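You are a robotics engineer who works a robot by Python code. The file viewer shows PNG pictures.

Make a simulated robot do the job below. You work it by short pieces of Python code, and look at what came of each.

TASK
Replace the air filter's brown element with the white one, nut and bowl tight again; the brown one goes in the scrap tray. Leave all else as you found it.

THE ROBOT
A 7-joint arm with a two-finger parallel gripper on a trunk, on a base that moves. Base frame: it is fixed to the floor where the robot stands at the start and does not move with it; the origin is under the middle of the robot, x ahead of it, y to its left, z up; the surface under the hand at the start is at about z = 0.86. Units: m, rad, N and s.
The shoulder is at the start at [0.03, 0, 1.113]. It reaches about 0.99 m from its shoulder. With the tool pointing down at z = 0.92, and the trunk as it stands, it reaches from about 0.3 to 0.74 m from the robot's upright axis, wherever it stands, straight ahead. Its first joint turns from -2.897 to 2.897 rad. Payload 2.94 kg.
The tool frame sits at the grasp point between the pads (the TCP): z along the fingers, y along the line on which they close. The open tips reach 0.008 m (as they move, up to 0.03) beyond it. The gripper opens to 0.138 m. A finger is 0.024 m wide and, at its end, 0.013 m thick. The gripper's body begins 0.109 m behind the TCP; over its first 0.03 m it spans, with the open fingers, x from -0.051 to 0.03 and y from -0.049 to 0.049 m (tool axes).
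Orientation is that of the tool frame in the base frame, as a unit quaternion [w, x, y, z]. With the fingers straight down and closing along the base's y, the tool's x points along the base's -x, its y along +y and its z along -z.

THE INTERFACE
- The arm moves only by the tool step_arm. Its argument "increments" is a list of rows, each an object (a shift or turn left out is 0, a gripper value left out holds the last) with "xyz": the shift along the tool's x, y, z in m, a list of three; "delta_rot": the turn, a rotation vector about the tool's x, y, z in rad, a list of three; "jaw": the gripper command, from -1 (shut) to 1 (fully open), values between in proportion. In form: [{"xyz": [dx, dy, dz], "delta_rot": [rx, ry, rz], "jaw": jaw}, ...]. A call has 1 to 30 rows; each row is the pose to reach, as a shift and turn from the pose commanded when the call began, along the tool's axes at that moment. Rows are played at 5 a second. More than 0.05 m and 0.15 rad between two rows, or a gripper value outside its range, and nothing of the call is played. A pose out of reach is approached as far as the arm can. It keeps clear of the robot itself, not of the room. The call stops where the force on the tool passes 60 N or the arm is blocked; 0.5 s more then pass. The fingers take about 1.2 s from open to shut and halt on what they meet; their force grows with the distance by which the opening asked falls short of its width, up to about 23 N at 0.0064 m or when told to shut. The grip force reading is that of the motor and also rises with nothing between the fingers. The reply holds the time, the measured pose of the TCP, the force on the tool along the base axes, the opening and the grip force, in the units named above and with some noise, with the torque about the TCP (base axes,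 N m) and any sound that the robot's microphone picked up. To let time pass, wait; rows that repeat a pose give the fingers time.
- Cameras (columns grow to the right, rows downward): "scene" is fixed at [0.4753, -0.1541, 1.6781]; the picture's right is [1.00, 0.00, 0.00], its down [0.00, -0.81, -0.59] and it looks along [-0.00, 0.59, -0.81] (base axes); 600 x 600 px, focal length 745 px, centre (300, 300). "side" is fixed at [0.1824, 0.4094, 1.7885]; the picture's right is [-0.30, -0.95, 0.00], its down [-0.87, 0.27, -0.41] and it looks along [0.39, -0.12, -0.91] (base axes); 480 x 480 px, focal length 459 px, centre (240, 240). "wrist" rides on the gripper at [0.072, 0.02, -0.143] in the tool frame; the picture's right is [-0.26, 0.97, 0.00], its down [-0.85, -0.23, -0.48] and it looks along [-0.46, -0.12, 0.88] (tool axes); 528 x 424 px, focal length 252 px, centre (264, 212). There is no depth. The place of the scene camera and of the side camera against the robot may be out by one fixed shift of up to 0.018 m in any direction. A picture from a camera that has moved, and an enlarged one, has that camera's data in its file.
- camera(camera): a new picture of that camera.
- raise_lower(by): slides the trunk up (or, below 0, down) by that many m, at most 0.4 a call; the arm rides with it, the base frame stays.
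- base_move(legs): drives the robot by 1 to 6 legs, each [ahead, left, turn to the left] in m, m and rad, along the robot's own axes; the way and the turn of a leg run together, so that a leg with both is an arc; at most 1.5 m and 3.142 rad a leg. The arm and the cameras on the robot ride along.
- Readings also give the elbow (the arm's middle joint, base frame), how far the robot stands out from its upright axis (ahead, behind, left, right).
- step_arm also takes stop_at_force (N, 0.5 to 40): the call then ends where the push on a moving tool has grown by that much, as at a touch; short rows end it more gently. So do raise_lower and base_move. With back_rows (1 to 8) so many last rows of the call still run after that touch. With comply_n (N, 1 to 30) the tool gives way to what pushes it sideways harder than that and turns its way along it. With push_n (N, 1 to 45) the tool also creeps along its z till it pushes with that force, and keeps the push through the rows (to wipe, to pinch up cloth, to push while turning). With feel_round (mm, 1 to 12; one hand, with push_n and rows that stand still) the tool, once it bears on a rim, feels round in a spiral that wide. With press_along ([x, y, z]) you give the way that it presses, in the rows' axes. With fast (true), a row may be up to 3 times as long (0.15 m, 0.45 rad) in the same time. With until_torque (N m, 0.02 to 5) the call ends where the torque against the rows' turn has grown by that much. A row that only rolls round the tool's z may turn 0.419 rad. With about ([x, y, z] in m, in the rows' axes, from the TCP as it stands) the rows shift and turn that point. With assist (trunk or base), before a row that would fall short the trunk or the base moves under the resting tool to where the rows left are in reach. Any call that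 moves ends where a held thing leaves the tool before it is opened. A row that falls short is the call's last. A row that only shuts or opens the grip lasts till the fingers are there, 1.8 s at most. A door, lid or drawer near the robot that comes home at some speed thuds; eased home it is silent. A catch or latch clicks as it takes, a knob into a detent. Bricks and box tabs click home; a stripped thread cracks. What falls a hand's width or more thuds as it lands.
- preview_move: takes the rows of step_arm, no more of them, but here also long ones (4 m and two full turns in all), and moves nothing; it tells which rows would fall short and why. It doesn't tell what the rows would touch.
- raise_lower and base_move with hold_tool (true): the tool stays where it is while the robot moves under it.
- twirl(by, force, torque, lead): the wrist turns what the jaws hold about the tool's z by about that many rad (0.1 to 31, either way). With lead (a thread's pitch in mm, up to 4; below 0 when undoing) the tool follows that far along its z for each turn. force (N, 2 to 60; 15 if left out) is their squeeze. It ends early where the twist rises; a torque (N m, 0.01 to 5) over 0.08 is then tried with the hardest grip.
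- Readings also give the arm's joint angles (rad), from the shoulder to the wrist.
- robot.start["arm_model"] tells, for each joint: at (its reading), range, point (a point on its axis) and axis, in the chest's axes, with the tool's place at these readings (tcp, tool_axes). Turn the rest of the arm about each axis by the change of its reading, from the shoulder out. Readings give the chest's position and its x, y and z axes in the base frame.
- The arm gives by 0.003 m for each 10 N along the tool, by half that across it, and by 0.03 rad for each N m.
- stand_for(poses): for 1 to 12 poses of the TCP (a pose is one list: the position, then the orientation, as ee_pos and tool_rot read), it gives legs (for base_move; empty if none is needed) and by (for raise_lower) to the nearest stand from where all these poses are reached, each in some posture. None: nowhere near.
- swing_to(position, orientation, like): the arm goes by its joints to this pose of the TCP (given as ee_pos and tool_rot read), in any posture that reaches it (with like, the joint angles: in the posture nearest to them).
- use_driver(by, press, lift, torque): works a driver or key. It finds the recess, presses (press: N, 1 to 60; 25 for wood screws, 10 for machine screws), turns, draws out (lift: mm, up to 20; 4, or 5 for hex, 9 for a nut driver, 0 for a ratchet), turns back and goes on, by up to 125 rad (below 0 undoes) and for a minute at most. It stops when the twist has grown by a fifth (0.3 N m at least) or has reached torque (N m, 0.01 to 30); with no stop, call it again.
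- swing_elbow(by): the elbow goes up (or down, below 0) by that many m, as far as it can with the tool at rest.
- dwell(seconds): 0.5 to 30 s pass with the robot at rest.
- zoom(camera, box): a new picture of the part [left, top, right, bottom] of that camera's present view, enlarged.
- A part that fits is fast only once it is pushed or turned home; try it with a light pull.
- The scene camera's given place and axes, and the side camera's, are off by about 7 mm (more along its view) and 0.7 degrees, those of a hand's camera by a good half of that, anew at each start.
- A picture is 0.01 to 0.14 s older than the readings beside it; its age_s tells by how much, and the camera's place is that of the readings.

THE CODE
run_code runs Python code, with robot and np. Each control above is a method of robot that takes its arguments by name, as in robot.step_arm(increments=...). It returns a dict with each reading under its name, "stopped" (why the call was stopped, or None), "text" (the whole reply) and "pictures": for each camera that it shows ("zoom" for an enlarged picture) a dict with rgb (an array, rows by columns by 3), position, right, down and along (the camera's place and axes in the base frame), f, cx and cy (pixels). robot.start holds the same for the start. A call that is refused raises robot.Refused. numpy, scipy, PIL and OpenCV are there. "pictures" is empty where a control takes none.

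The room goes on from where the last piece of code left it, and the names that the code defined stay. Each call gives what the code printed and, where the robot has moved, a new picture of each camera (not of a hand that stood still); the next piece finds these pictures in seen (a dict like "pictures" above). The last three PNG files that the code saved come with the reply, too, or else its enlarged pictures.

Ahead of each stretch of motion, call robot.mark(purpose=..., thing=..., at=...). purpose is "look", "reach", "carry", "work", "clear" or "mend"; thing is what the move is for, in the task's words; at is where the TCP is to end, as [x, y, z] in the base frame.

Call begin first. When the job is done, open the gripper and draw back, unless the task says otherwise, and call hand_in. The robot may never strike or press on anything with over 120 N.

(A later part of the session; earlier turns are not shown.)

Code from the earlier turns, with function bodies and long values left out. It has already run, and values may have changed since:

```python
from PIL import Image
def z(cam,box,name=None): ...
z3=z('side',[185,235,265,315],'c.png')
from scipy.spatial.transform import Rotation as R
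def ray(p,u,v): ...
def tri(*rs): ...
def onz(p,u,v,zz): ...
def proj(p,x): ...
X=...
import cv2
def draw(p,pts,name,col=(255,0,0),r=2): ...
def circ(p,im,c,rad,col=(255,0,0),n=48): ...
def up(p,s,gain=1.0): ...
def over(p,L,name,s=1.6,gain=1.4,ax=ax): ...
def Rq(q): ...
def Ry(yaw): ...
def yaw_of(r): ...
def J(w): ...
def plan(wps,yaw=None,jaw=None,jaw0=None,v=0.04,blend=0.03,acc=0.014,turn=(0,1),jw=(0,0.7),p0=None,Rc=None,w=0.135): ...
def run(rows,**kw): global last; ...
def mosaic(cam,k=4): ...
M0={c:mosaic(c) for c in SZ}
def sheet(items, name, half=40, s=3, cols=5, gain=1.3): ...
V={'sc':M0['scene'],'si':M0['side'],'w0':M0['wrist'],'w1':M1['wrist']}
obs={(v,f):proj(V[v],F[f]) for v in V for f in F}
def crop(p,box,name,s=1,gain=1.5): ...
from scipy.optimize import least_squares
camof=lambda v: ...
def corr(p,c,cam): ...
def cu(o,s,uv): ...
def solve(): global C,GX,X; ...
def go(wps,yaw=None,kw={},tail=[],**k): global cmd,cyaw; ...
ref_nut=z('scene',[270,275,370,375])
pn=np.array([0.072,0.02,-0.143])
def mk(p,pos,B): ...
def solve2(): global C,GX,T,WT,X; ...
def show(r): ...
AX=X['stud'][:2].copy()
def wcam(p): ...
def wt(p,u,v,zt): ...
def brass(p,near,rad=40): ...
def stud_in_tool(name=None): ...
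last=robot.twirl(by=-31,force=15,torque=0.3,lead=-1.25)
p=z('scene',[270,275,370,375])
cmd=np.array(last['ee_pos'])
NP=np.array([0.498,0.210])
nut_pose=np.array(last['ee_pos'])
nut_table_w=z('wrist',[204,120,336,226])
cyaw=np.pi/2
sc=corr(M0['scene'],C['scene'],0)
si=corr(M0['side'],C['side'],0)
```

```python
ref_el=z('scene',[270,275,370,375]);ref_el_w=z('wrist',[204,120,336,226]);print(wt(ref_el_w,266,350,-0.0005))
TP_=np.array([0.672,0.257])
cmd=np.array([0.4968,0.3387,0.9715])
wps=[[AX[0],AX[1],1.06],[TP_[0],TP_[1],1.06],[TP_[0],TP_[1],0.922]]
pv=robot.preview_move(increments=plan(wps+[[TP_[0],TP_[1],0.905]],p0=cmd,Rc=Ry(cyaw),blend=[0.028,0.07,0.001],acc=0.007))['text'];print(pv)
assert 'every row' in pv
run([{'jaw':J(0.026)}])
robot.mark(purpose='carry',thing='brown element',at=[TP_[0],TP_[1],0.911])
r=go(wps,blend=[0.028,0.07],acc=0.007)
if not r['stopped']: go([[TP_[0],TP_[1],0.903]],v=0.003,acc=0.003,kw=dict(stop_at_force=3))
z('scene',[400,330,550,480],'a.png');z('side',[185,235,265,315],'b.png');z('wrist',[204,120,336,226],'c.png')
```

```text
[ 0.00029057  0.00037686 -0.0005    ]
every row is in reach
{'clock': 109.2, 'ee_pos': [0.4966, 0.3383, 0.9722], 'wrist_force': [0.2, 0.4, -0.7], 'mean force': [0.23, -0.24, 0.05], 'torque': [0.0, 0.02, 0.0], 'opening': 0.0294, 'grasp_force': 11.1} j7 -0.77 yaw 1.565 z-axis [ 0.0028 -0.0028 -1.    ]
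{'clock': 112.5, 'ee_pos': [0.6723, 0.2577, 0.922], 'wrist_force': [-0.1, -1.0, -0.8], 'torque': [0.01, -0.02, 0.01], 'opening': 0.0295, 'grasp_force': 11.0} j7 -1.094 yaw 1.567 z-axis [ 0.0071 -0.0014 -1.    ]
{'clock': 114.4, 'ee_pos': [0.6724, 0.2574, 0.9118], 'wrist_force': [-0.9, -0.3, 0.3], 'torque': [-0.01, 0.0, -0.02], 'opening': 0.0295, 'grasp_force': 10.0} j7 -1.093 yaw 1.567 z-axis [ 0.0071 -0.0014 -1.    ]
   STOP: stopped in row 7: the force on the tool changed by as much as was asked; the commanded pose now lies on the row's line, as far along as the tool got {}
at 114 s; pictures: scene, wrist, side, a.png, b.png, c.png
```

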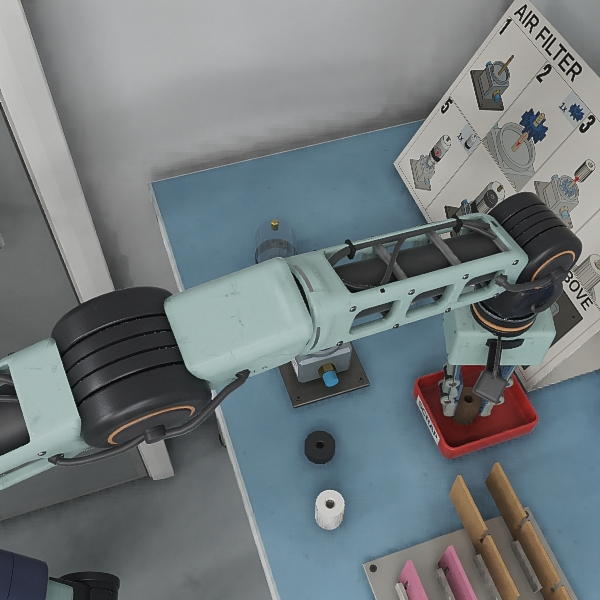

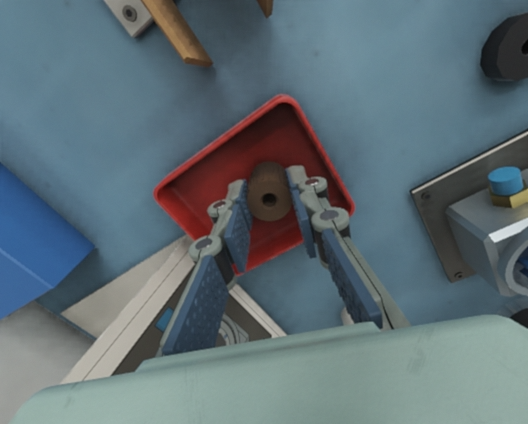

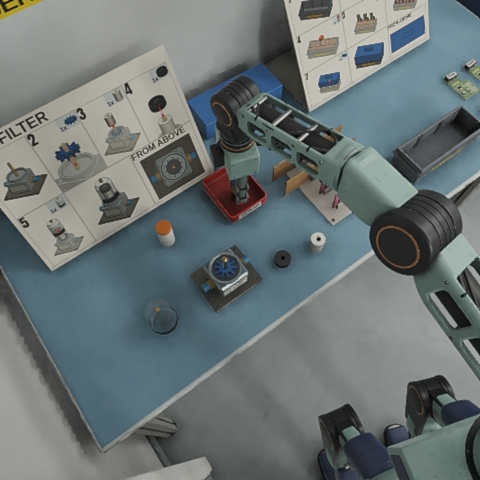

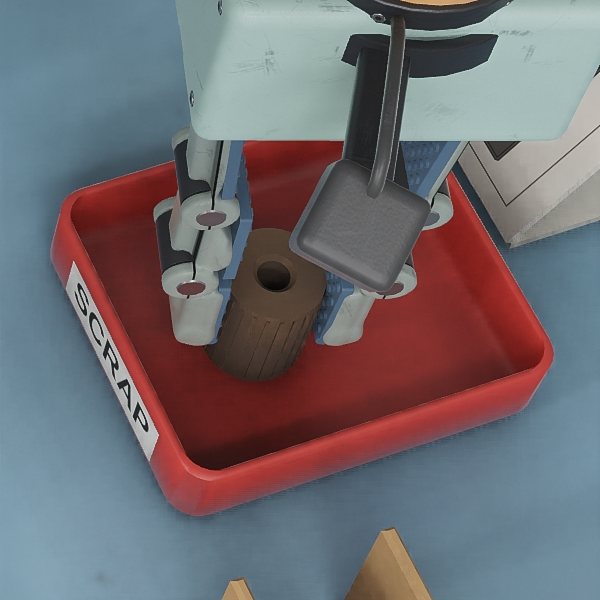

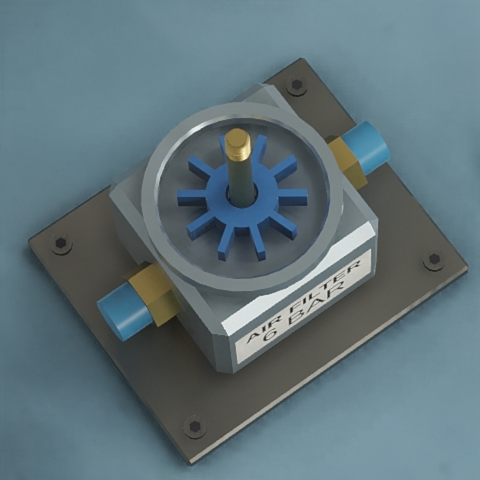

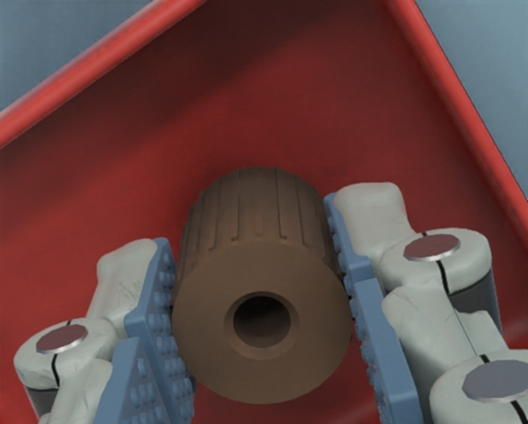

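```python
print(tri(ray(sc,459*4,476*4),ray(si,286*4,180*4)))
el_held_w=z('wrist',[204,120,336,226])
robot.mark(purpose='clear',thing='brown element',at=[cmd[0],cmd[1],0.97])
run([{'jaw':J(0.046)}])
WP=X['white'][:2]
robot.mark(purpose='reach',thing='white element',at=[WP[0],WP[1],0.908])
cyaw=np.pi/2
go([[cmd[0],cmd[1],1.0],[WP[0],WP[1],1.0],[WP[0],WP[1],0.908]],blend=[0.05,0.05],acc=0.01,jaw=J(0.052),jw=(0.2,0.6))
p=z('wrist',[204,120,336,226]);Image.fromarray(np.hstack([el_held_w['rgb'],p['rgb']])).save('a.png')
print(proj(wcam(p),[0,0,last['ee_pos'][2]-0.898]))
```

```text
(array([0.647 , 0.1551, 0.9228]), [0.0027, 0.0027])
{'clock': 115.2, 'ee_pos': [0.6724, 0.2574, 0.9117], 'wrist_force': [0.0, -0.3, 0.1], 'mean force': [-0.12, 0.01, 0.05], 'torque': [-0.01, -0.01, 0.04], 'opening': 0.0454, 'grasp_force': 0.1} j7 -1.093 yaw 1.567 z-axis [ 0.0071 -0.0014 -1.    ]
{'clock': 118.2, 'ee_pos': [0.5094, 0.134, 0.9052], 'wrist_force': [0.8, -0.5, -0.2], 'torque': [0.01, 0.01, 0.02], 'opening': 0.0512, 'grasp_force': 0.0} j7 -1.101 yaw 1.568 z-axis [ 0.0042 -0.0014 -1.    ]
[263.26803651 330.68567825]
at 118 s; pictures: scene, wrist, side, a.png
```

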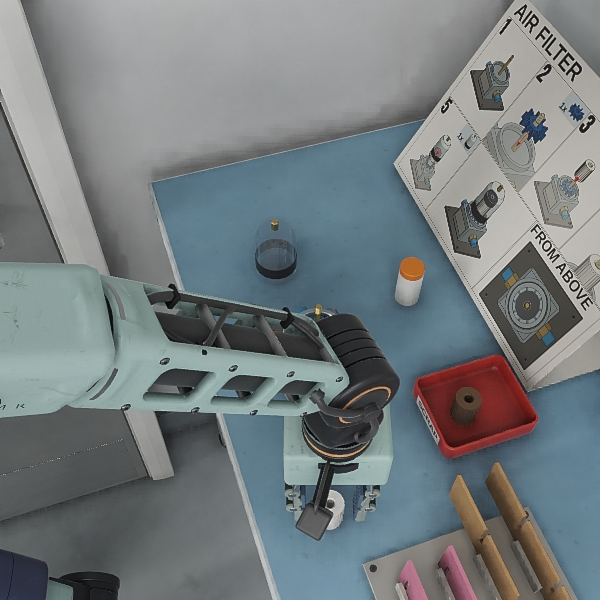

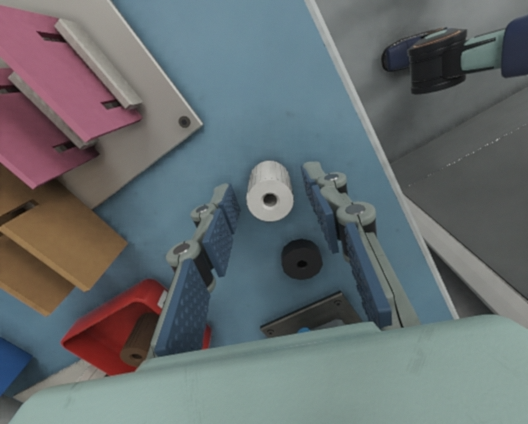

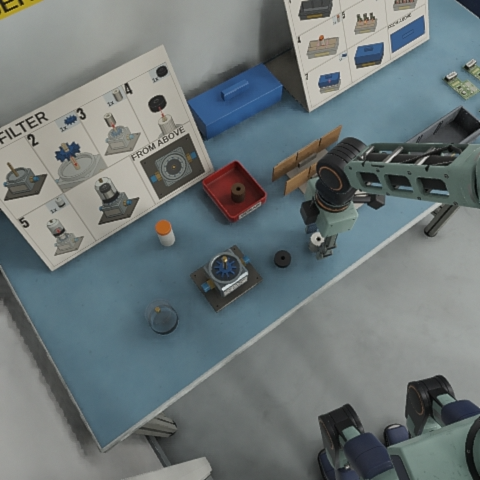

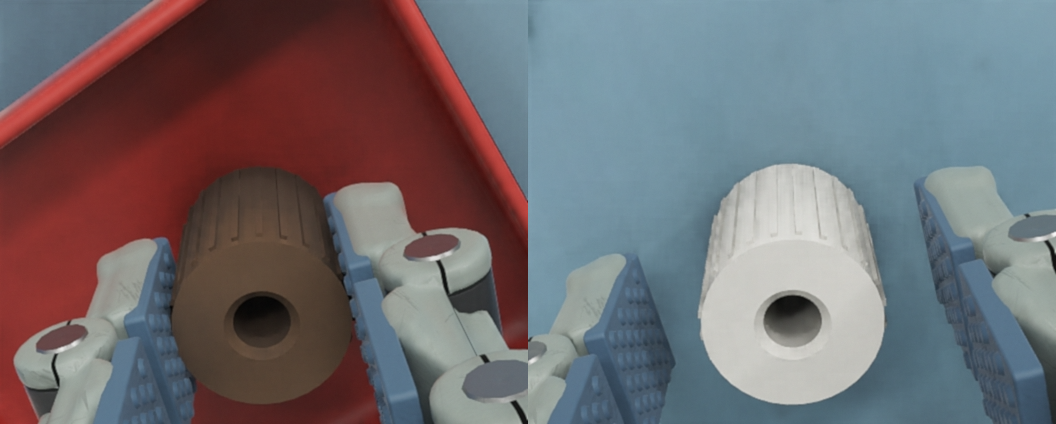

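```python
run([{'jaw':J(0.025)}])
white_w=z('wrist',[204,120,336,226]);zg=last['ee_pos'][2]
eo=wt(p,265,324.5,zg-0.898);eo[1]=0;print(eo)
d=Ry(np.pi/2).apply(eo)[:2];tgt=AX-d;print(tgt)
cmd=np.array([0.5089,0.1335,0.906])
robot.mark(purpose='carry',thing='white element',at=[tgt[0],tgt[1],0.9695])
go([[cmd[0],cmd[1],1.055],[tgt[0],tgt[1],1.055],[tgt[0],tgt[1],1.027]],blend=[0.09,0.025],acc=0.008)
p=z('wrist',[204,120,336,226]);Image.fromarray(np.hstack([white_w['rgb'],p['rgb']])).save('a.png')
ps=z('scene',[270,250,370,350],'b.png')
V['w8']=mosaic('wrist')
def wview(p): 
    Rt=Rq(p['rot']);return mk(p,p['ee']+Rt.apply(WT[0]),Rt*WT[1])
for f in ['s1','s2','s3','s4']: obs['w8',f]=proj(wview(V['w8']),X[f])
sheet([(f,V['w8'],obs['w8',f]) for f in ['s1','s2','s3','s4']],'c.png',half=25,s=4,cols=4)
```

```text
{'clock': 119.3, 'ee_pos': [0.5093, 0.134, 0.9053], 'wrist_force': [0.1, 0.6, 0.6], 'mean force': [-0.17, 0.09, 0.25], 'torque': [0.02, 0.03, -0.03], 'opening': 0.0291, 'grasp_force': 13.2} j7 -1.101 yaw 1.568 z-axis [ 0.0042 -0.0014 -1.    ]
[0.00097252 0.         0.0073    ]
[0.49715074 0.3399235 ]
{'clock': 122.5, 'ee_pos': [0.4967, 0.3405, 1.0269], 'wrist_force': [-1.2, -0.3, 0.8], 'torque': [0.01, -0.02, 0.01], 'opening': 0.0291, 'grasp_force': 13.7} j7 -0.773 yaw 1.568 z-axis [ 0.0042 -0.0014 -1.    ]
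at 123 s; pictures: scene, wrist, side, a.png, b.png, c.png
```

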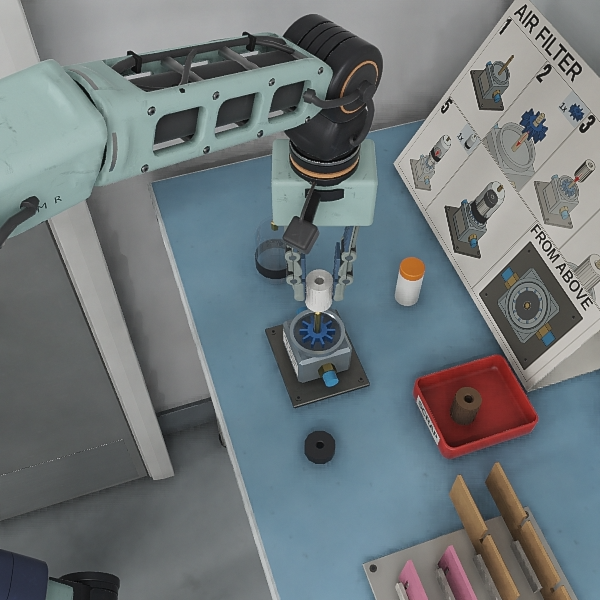

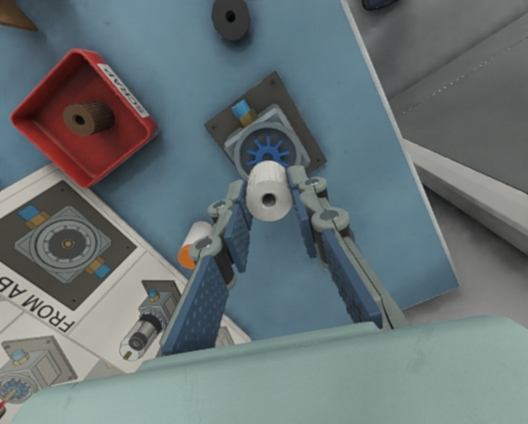

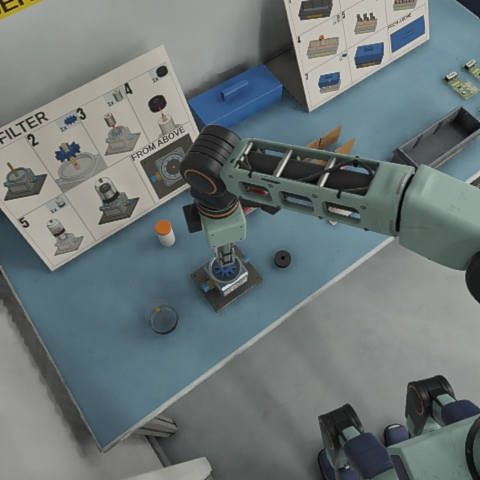

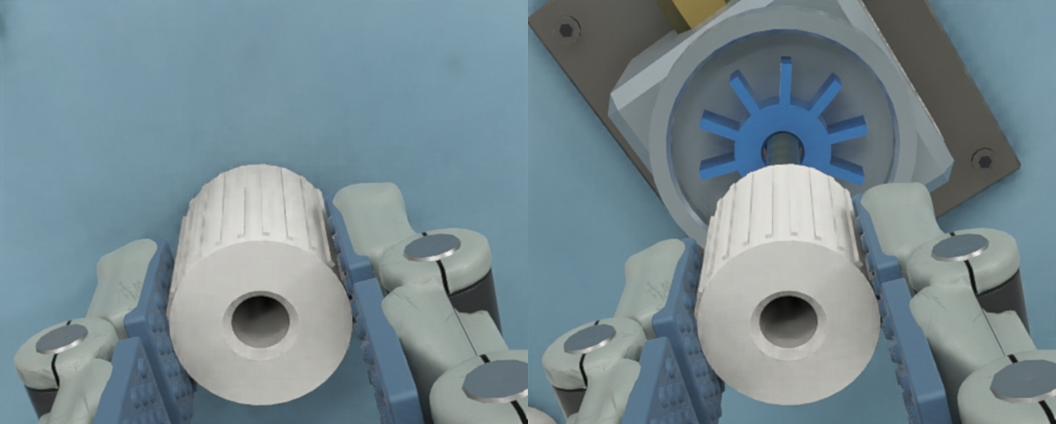

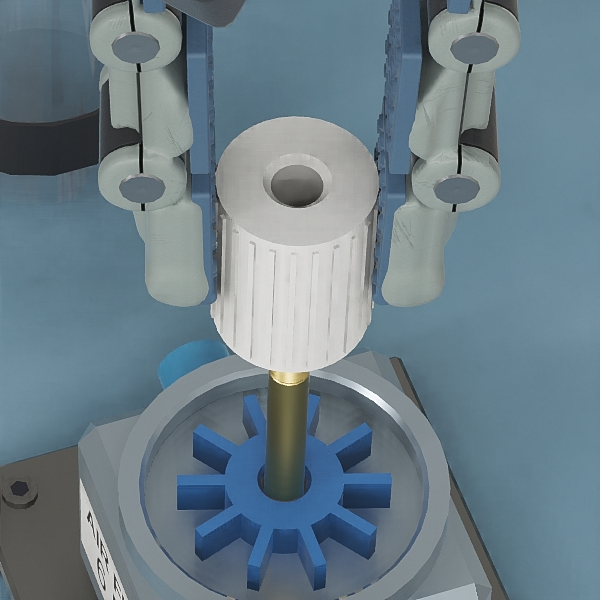

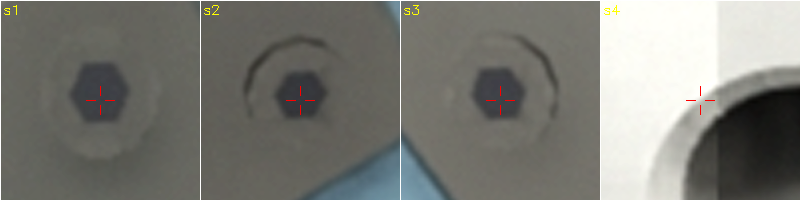

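```python
q=onz(corr(ps,C['scene'],0),297.5,181,1.0196);print(q, AX)
e=AX-q[:2];assert np.linalg.norm(e)<0.002
cmd=np.array(last['ee_pos'])
t2=cmd[:2]+0.5*(e+(tgt-cmd[:2]))
go([[t2[0],t2[1],1.021],[t2[0],t2[1],0.965]],v=0.004,acc=0.002,blend=0.002,kw=dict(stop_at_force=4))
p=z('scene',[270,275,370,375]);Image.fromarray(np.hstack([ref_el['rgb'],p['rgb']])).save('a.png')
z('wrist',[204,120,336,226],'b.png')
```

```text
[0.49709201 0.34054876 1.0196    ] [0.49715074 0.33895098]
{'clock': 126.4, 'ee_pos': [0.4962, 0.3388, 0.9727], 'wrist_force': [0.4, 1.5, -0.9], 'torque': [0.05, -0.02, 0.0], 'opening': 0.0291, 'grasp_force': 13.3} j7 -0.759 yaw 1.568 z-axis [ 0.0042 -0.0014 -1.    ]
   STOP: stopped in row 17: the force on the tool changed by as much as was asked; the commanded pose now lies on the row's line, as far along as the tool got {}
at 126 s; pictures: scene, wrist, side, a.png, b.png
```

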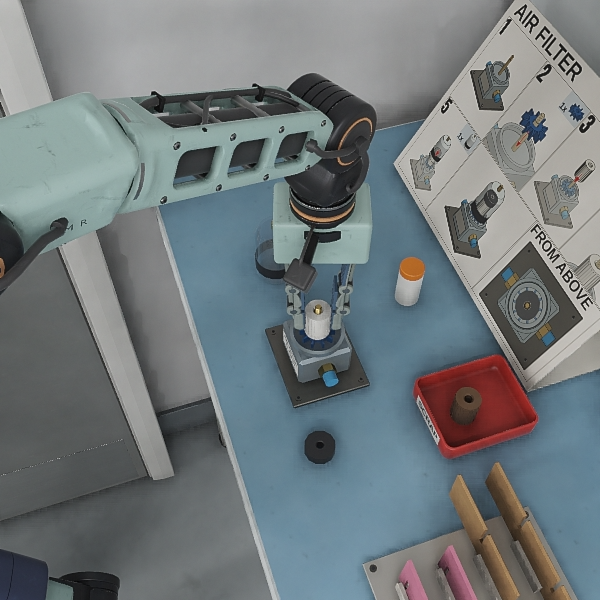

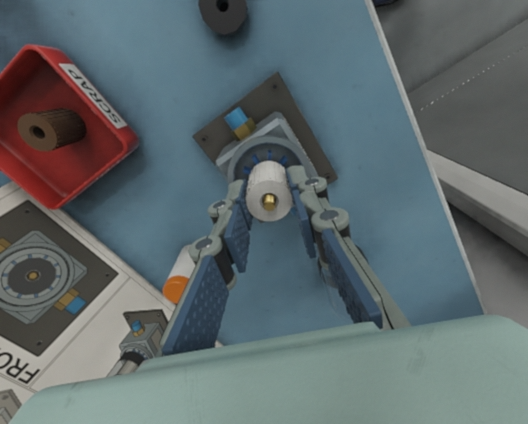

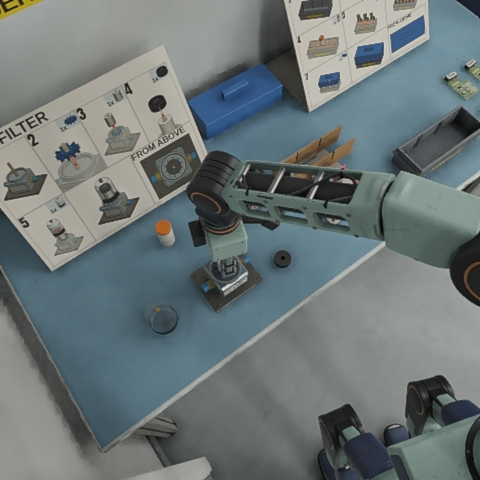

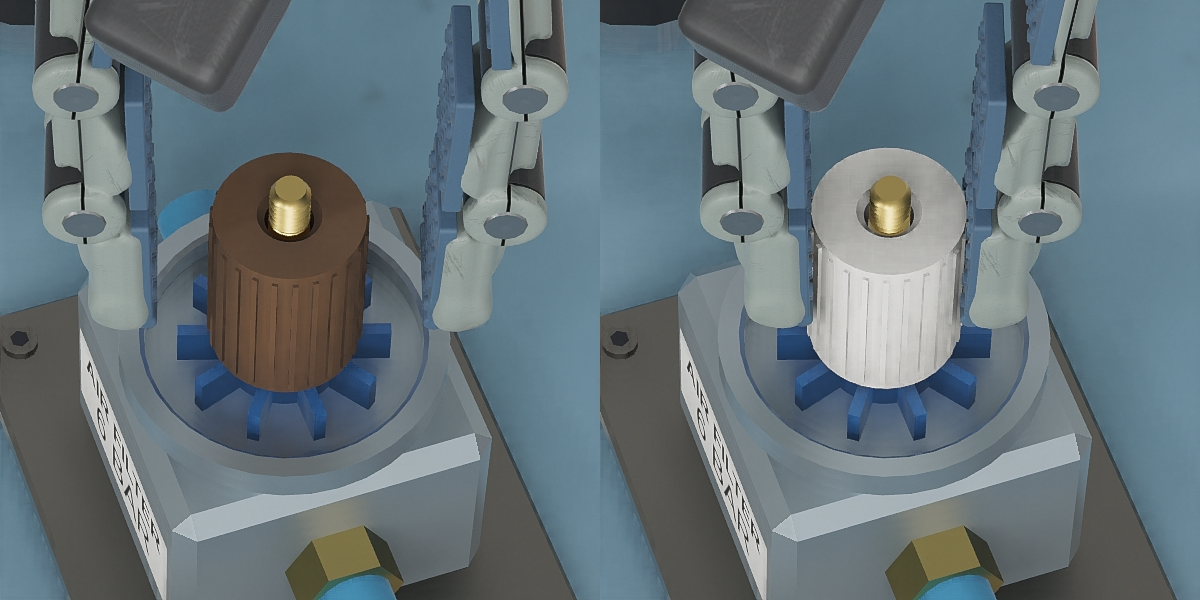

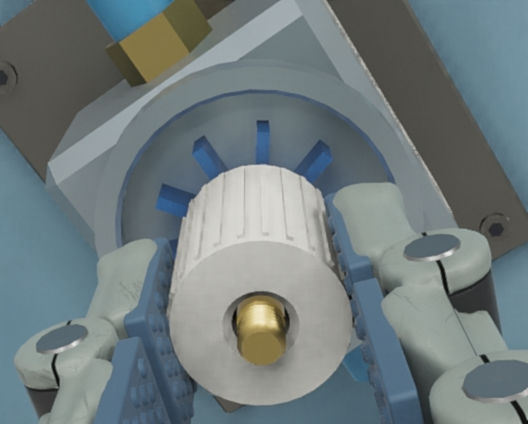

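```python
robot.mark(purpose='clear',thing='white element',at=[AX[0],AX[1],1.02])
run([{'jaw':J(0.052)}])
p=z('scene',[270,275,370,375]);Image.fromarray(np.hstack([ref_el['rgb'],p['rgb']])).save('a.png')
pn_=z('scene',[270,400,370,500]);Image.fromarray(up(pn_,1,1.8)['rgb']).save('b.png')
```

```text
{'clock': 127.0, 'ee_pos': [0.4964, 0.3367, 0.9724], 'wrist_force': [0.2, 0.1, -0.1], 'mean force': [-0.11, 0.74, -0.49], 'torque': [0.01, 0.02, -0.01], 'opening': 0.0518, 'grasp_force': 0.1} j7 -0.761 yaw 1.568 z-axis [ 0.0028 -0.0028 -1.    ]
at 127 s; pictures: scene, wrist, side, a.png, b.png
```

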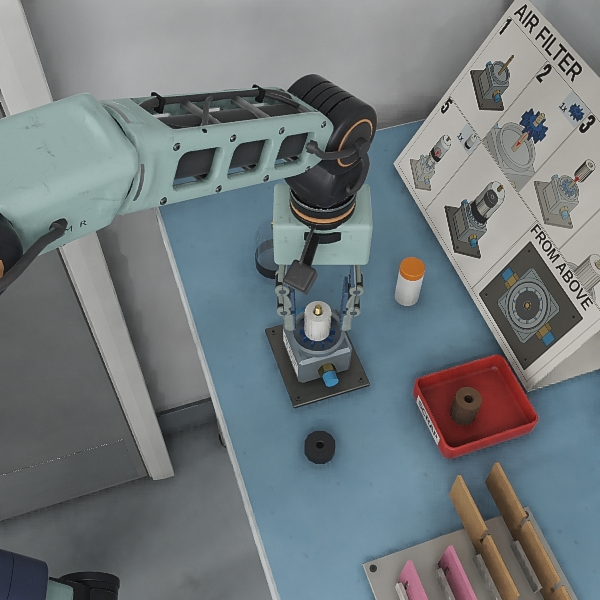

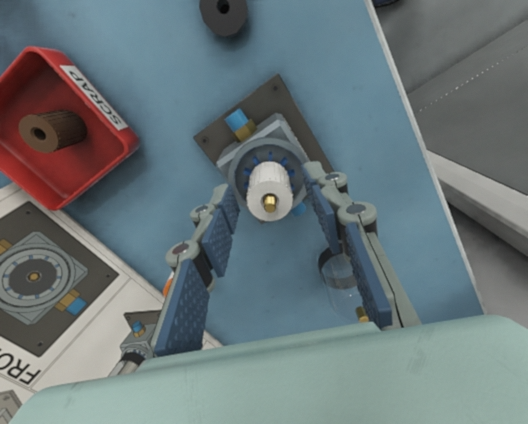

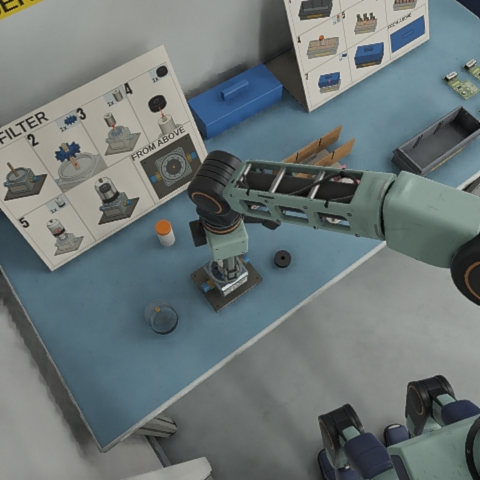

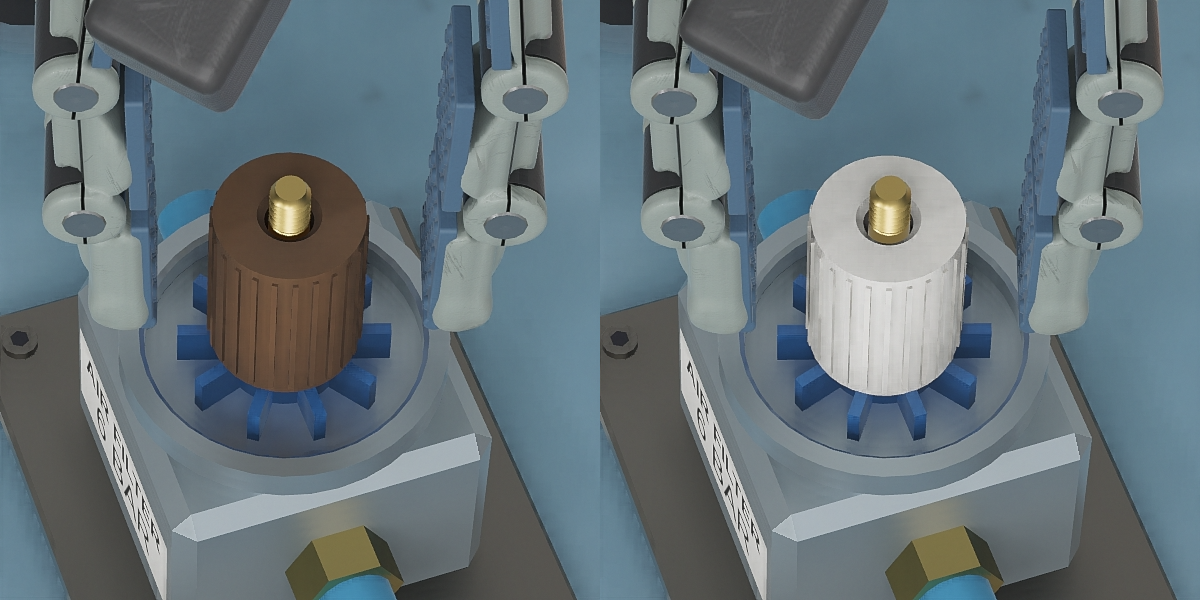

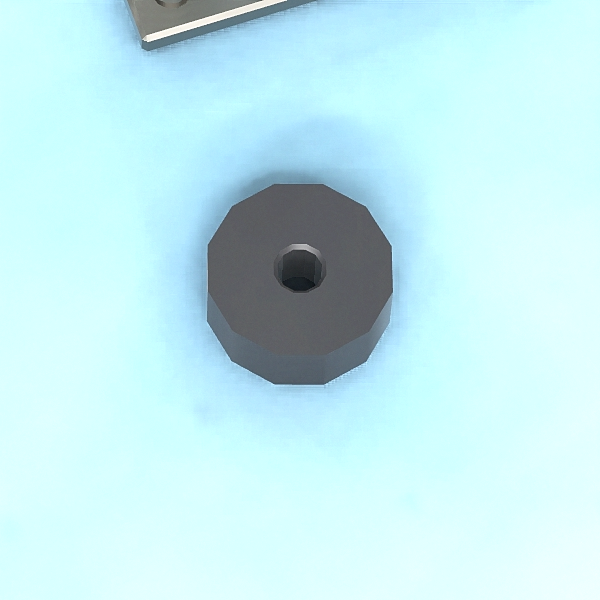

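```python
print(onz(corr(pn_,C['scene'],0),300,268,0.874),nut_pose)
cmd=np.array(last['ee_pos']);cyaw=np.pi/2
robot.mark(purpose='reach',thing='nut',at=[nut_pose[0],nut_pose[1],0.8905])
go([[cmd[0],cmd[1],1.025],[nut_pose[0],nut_pose[1],1.025],[nut_pose[0],nut_pose[1],0.898]],blend=[0.03,0.06],acc=0.01)
p=z('wrist',[204,120,336,226]);Image.fromarray(np.hstack([up(nut_table_w,1,1.6)['rgb'],up(p,1,1.6)['rgb']])).save('a.png')
print(proj(wcam(p),[0,0,last['ee_pos'][2]-0.874]),proj(wcam(p),[0,0,nut_pose[2]-0.874]))
```

```text
[0.49930337 0.21193047 0.874     ] [0.4993 0.2098 0.8892]
{'clock': 129.6, 'ee_pos': [0.499, 0.2124, 0.8982], 'wrist_force': [0.3, 0.0, -0.9], 'torque': [0.0, -0.04, -0.01], 'opening': 0.0518, 'grasp_force': 0.1} j7 -0.929 yaw 1.568 z-axis [ 0.0028 -0.0028 -1.    ]
[261.55372568 289.01801995] [262.42440681 310.18060213]
at 130 s; pictures: scene, wrist, side, a.png
```

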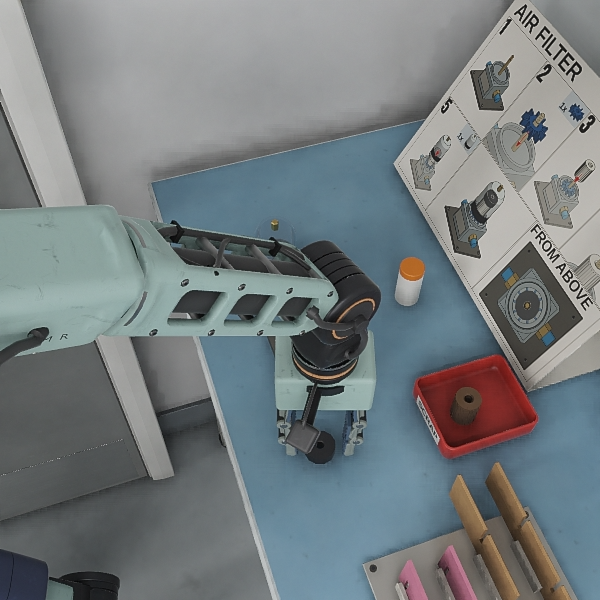

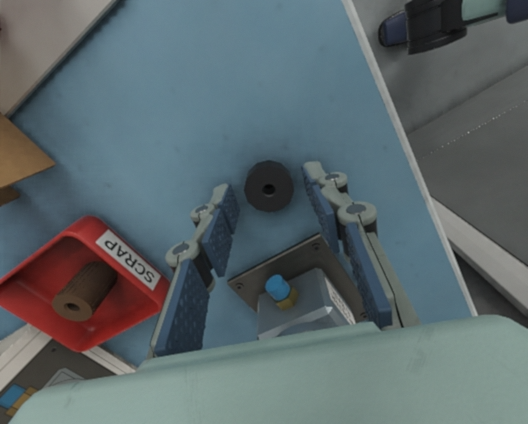

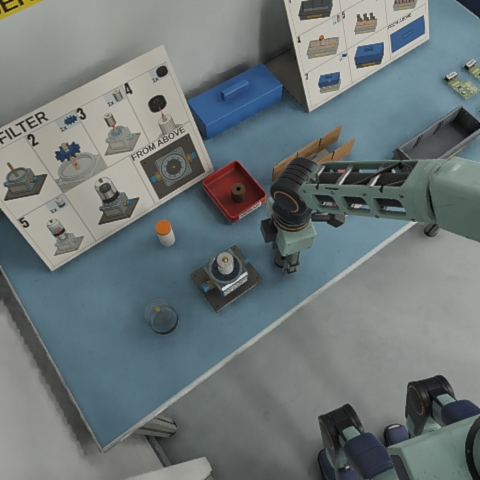

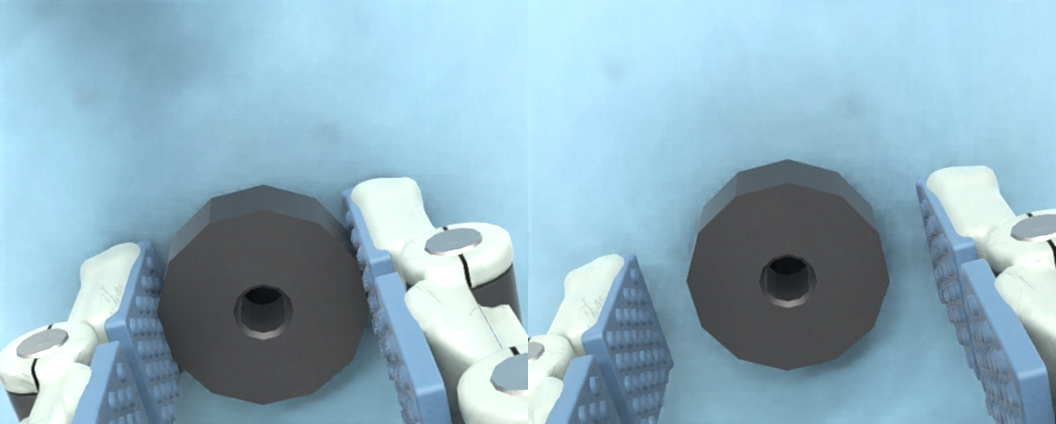

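```python
t=wt(p,260.5,281,last['ee_pos'][2]-0.874);d=Rq(last['tool_rot']).apply([t[0],t[1],0]);print(t,d)
cmd=np.array(last['ee_pos'])
go([[cmd[0]+d[0],cmd[1]+d[1],0.8908]],v=0.004,acc=0.004)
run([{'jaw':-1}])
nut2_w=z('wrist',[204,120,336,226]);zg=last['ee_pos'][2];print(proj(wcam(p),[0,0,zg-0.874]))
cmd=np.array(last['ee_pos'])
robot.mark(purpose='carry',thing='nut',at=[AX[0],AX[1],1.0])
go([[cmd[0],cmd[1],1.045],[AX[0],AX[1],1.045],[AX[0],AX[1],1.012]],blend=[0.06,0.025],acc=0.008)
p=z('wrist',[204,120,336,226]);Image.fromarray(np.hstack([up(nut2_w,1,1.6)['rgb'],up(p,1,1.6)['rgb']])).save('a.png')
ps=z('scene',[270,250,370,350]);Image.fromarray(up(ps,1,1.5)['rgb']).save('b.png')
V['w9']=mosaic('wrist')
for f in ['s1','s2','s3','s4']: obs['w9',f]=proj(wview(V['w9']),X[f])
sheet([(f,V['w9'],obs['w9',f]) for f in ['s1','s2','s3','s4']],'c.png',half=25,s=4,cols=4)
```

```text
[0.00156033 0.00021185 0.0242    ] [-0.00021626 -0.00155972  0.00000381]
{'clock': 130.7, 'ee_pos': [0.4993, 0.2092, 0.8897], 'wrist_force': [-0.2, -0.6, 0.1], 'torque': [0.0, -0.01, 0.0], 'opening': 0.0518, 'grasp_force': 0.1} j7 -0.929 yaw 1.568 z-axis [ 0.0028 -0.0028 -1.    ]
{'clock': 131.7, 'ee_pos': [0.4992, 0.2091, 0.8898], 'wrist_force': [-0.7, 0.3, -0.3], 'mean force': [-0.14, 0.21, -0.16], 'torque': [-0.01, -0.03, 0.02], 'opening': 0.0356, 'grasp_force': 23.1} j7 -0.929 yaw 1.568 z-axis [ 0.0028 -0.0028 -1.    ]
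[262.36389126 308.70972463]
{'clock': 134.5, 'ee_pos': [0.4974, 0.3403, 1.0132], 'wrist_force': [-0.4, 1.1, 0.0], 'torque': [-0.02, 0.02, 0.01], 'opening': 0.0356, 'grasp_force': 22.4} j7 -0.771 yaw 1.568 z-axis [ 0.0057 -0.     -1.    ]
at 134 s; pictures: scene, wrist, side, a.png, b.png, c.png
```

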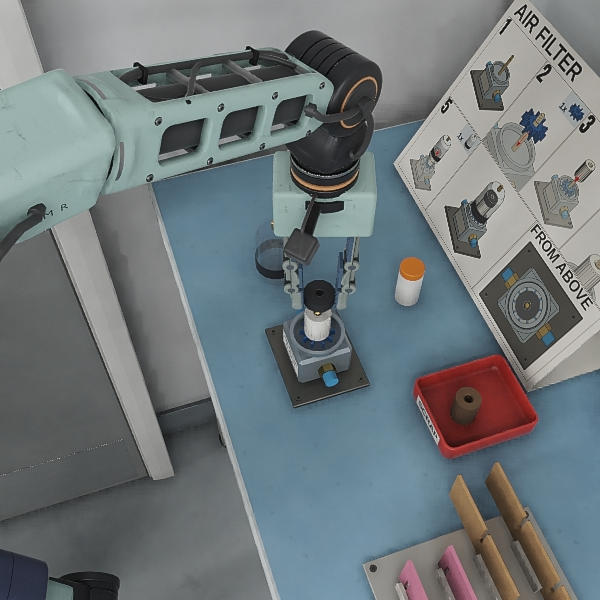

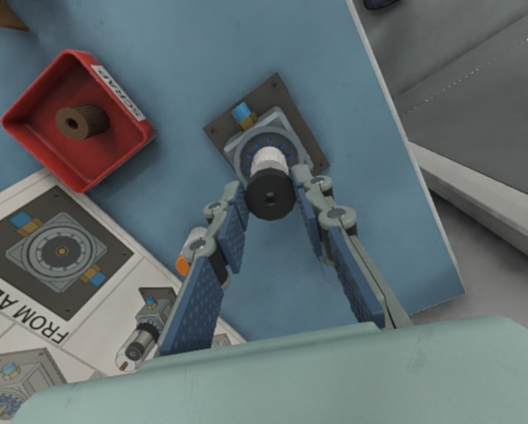

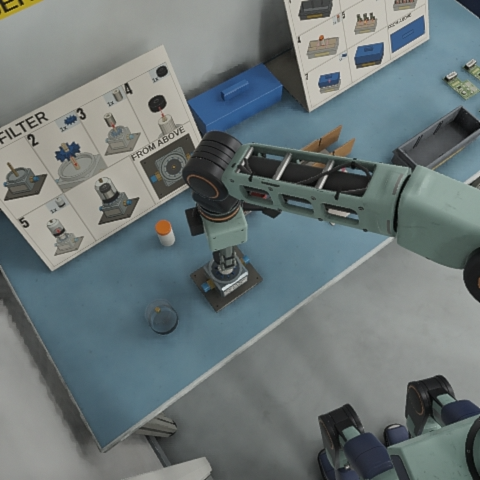

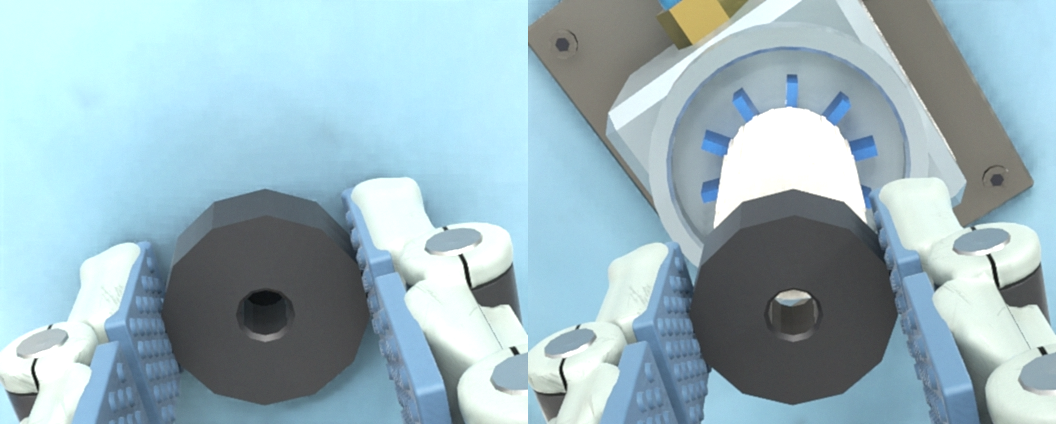

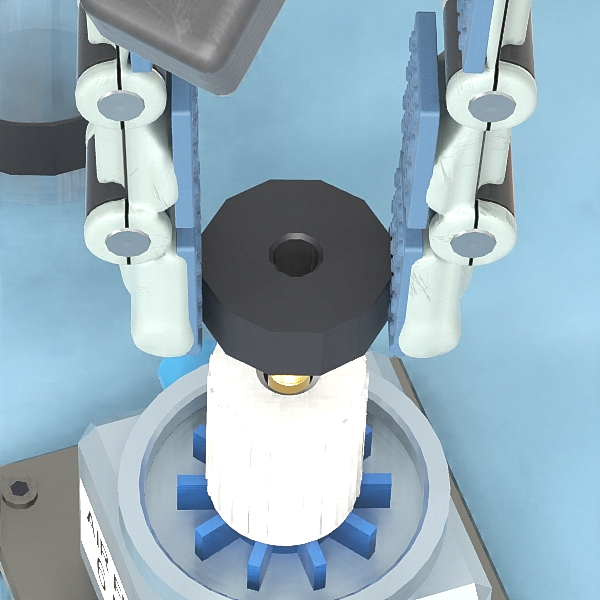

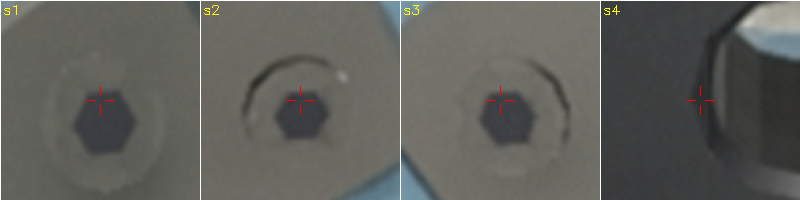

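```python
def pose_fit(v,offs,s=4):
    p=V[v]
    def res(x):
        Rt=R.from_rotvec(x[3:])*Rq(p['rot']);q=mk(p,p['ee']+x[:3]+Rt.apply(WT[0]),Rt*WT[1]);r=[]
        for f,o in offs.items(): r+=list((proj(q,X[f])-obs[v,f]-np.array(o)/s)/0.5)
        return np.r_[r,x[:3]/0.0008,x[3:]/0.002]
    x=least_squares(res,np.zeros(6),x_scale=.001).x;return p['ee']+x[:3],R.from_rotvec(x[3:])*Rq(p['rot'])
tp,tr=pose_fit('w9',{'s1':(5,22),'s2':(2,15),'s3':(8,18)});print(tp,tr.as_matrix()[:,2])
no=wt(nut2_w,265.5,314,zg-0.874);print(no,'nut top',tp+tr.apply(no))
print('scene now',onz(corr(ps,C['scene'],0),296.5,255,tp[2]-no[2]),'seated',onz(corr(ref_nut,C['scene'],0),292,172,0.9785))
print('cam-derived',V['w9']['position']-Rq(V['w9']['rot']).apply(pn))
```

```text
[0.49741978 0.33914973 1.01349435] [ 0.00559189 -0.00100074 -0.99998386]
[-0.00111404  0.00026975  0.0158    ] nut top [0.49724164 0.34024874 0.997692  ]
scene now [0.49747355 0.33980147 0.99769435] seated [0.49709288 0.33805975 0.9785    ]
cam-derived [0.49821232 0.33814199 1.01501602]
at 134 s; pictures: none, as the robot has not moved
```

```python
cmd=np.array(last['ee_pos'])
go([[cmd[0],cmd[1]-0.0008,1.008],[cmd[0],cmd[1]-0.0008,0.994]],v=0.002,acc=0.002,blend=0.001,kw=dict(stop_at_force=4))
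p=z('scene',[270,275,370,375]);Image.fromarray(np.hstack([ref_nut['rgb'],p['rgb']])).save('a.png')
z('wrist',[204,120,336,226],'b.png')
```

```text
{'clock': 136.5, 'ee_pos': [0.4971, 0.3402, 1.0059], 'wrist_force': [-0.1, -0.2, 0.6], 'torque': [0.01, -0.04, 0.01], 'opening': 0.0356, 'grasp_force': 22.8} j7 -0.768 yaw 1.568 z-axis [ 0.0042 -0.0014 -1.    ]
   STOP: stopped in row 8: the force on the tool changed by as much as was asked; the commanded pose now lies on the row's line, as far along as the tool got {}
at 137 s; pictures: scene, wrist, side, a.png, b.png
```

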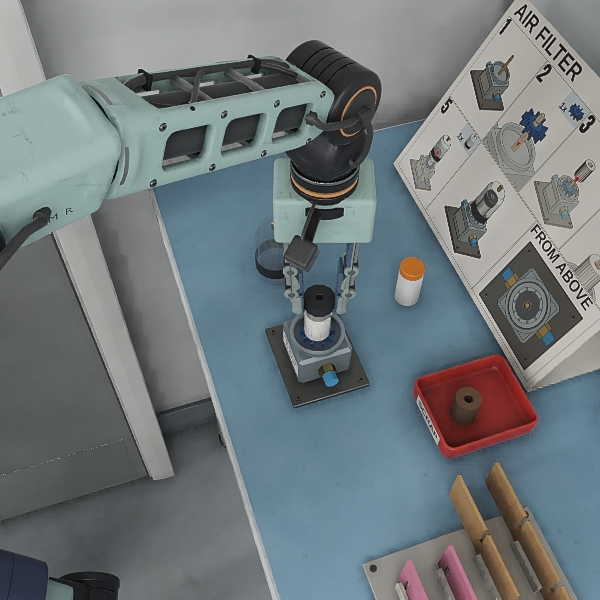

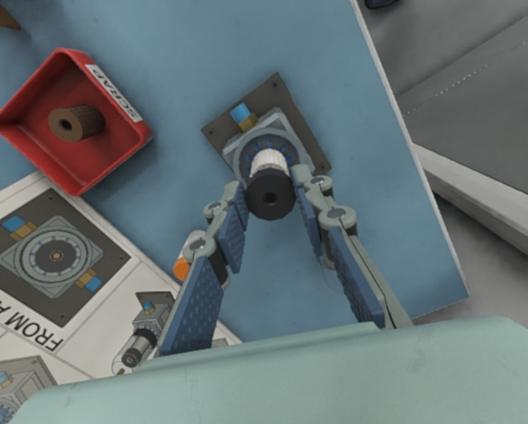

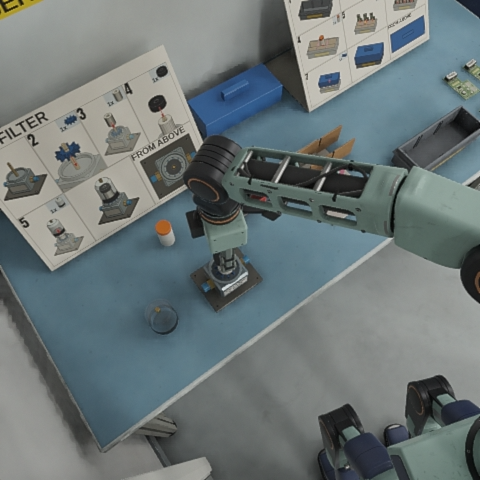

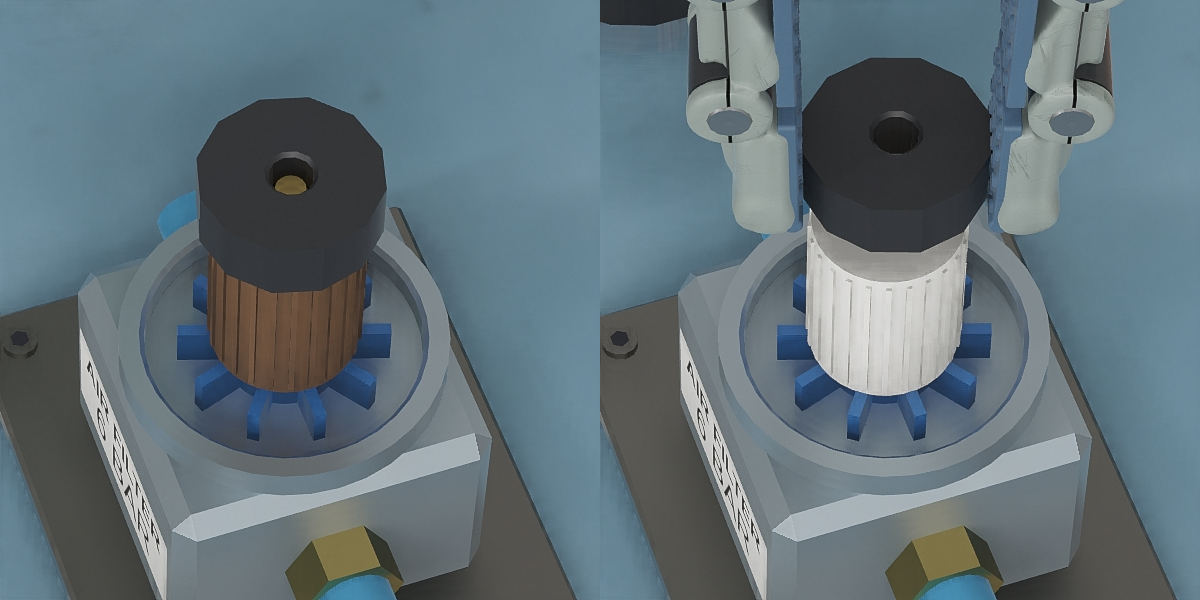

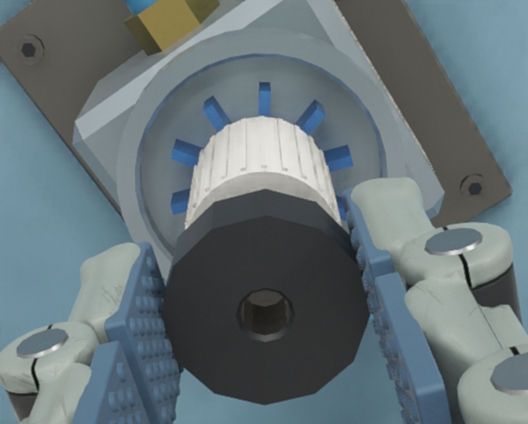

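```python
def auto_off(v,fs=('s1','s2','s3')):
    out={}
    for f in fs:
        obs[v,f]=proj(wview(V[v]),X[f]);u,w_=np.round(obs[v,f]).astype(int)
        c=V[v]['rgb'][w_-20:w_+20,u-20:u+20].astype(float);s=cv2.GaussianBlur((c[...,2]-c[...,0])/(c.sum(2)+1),(0,0),1.2)
        m=(s>(np.median(s)+np.percentile(s,97))/2).astype(np.uint8)
        n,lab,st,ce=cv2.connectedComponentsWithStats(m);i=1+st[1:,4].argmax();out[f]=ce[i]+0.5+[u-20,w_-20]-obs[v,f];print(f,out[f].round(1),st[i,4],end='; ')
    print();return out
auto_off('w9')
V['w10']=mosaic('wrist');tp,tr=pose_fit('w10',auto_off('w10'),1);print(tp,tr.as_matrix()[:,2],'nut bottom',tp+tr.apply(no+[0,0,0.016]),X['stud'])
pq=z('side',[185,235,265,315]);Image.fromarray(np.hstack([up(z3,1.5,1.5)['rgb'],up(pq,1.5,1.5)['rgb']])).save('a.png')
```

```text
s1 [1.1 5.8] 165; s2 [0.6 3.9] 108; s3 [2.  4.5] 126; 
s1 [3.3 3.4] 172; s2 [3.3 3.5] 112; s3 [2.2 3.3] 130; 
[0.4975899  0.33941101 1.00493951] [ 0.00471376 -0.00210401 -0.99998668] nut bottom [0.49747311 0.34045887 0.97313633] [0.49715074 0.33895098 0.97250028]
at 137 s; pictures: a.png
```

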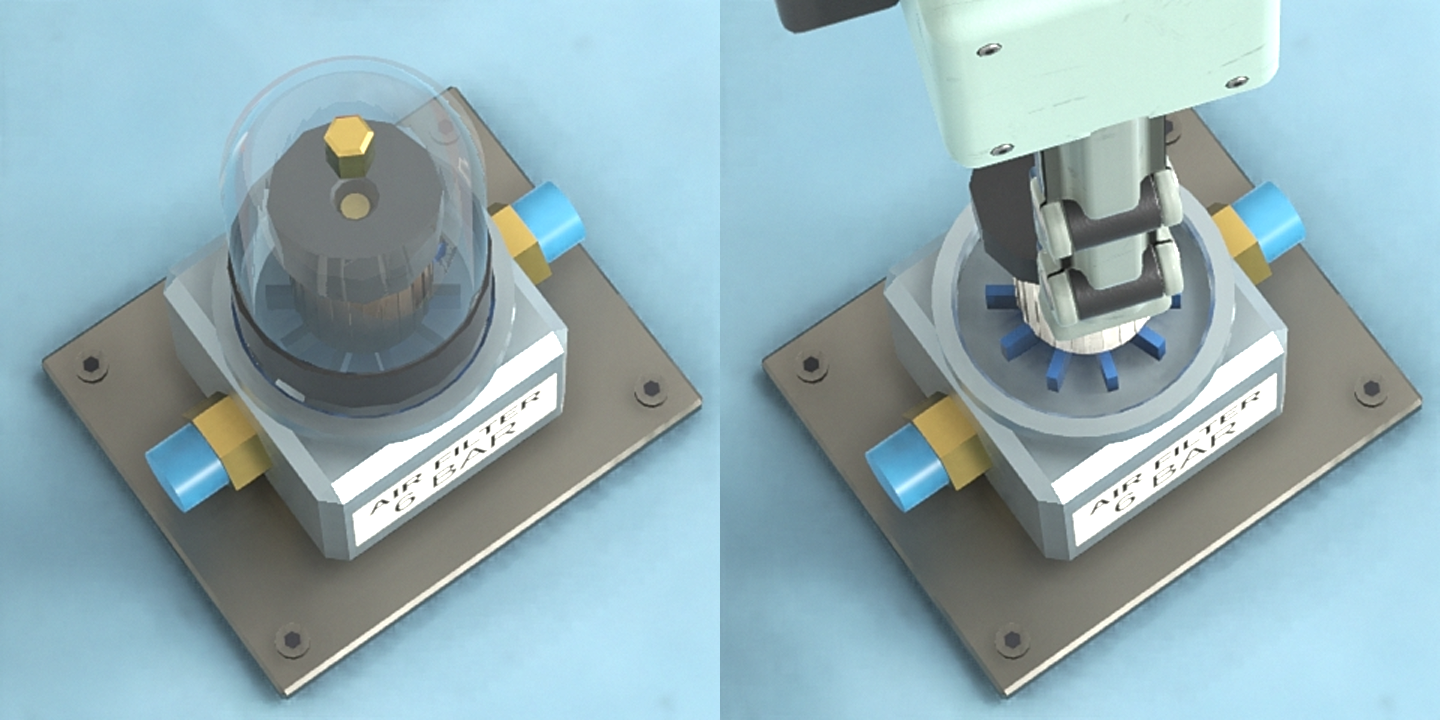

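```python
cmd=np.array(last['ee_pos'])
go([[cmd[0]-0.0004,cmd[1]-0.0017,cmd[2]-0.0003],[cmd[0]-0.0004,cmd[1]-0.0017,0.994]],v=0.0015,acc=0.0015,blend=0.0005,kw=dict(stop_at_force=5))
p=z('scene',[270,275,370,375]);Image.fromarray(np.hstack([ref_nut['rgb'],p['rgb']])).save('a.png')
z('wrist',[204,120,336,226],'b.png')
V['w10']=mosaic('wrist');tp,tr=pose_fit('w10',auto_off('w10'),1);print(tp,tr.as_matrix()[:,2],'nut bottom',tp+tr.apply(no+[0,0,0.016]),X['stud'])
```

```text
{'clock': 138.7, 'ee_pos': [0.4968, 0.3353, 0.9986], 'wrist_force': [-1.3, -2.1, 1.1], 'torque': [-0.07, -0.04, -0.05], 'opening': 0.0356, 'grasp_force': 22.7} j7 -0.768 yaw 1.569 z-axis [ 0.0028 -0.0028 -1.    ]
   STOP: stopped in row 8: the force on the tool changed by as much as was asked; the commanded pose now lies on the row's line, as far along as the tool got {}
s1 [ 0.2 -5.2] 179; s2 [ 0.4 16.4] 307; s3 [ 1.  -4.9] 128; 
[0.49530464 0.33679559 0.99367237] [ 0.01311531 -0.01019797 -0.99986199] nut bottom [0.49543315 0.3375805  0.96186166] [0.49715074 0.33895098 0.97250028]
at 139 s; pictures: scene, wrist, side, a.png, b.png
```

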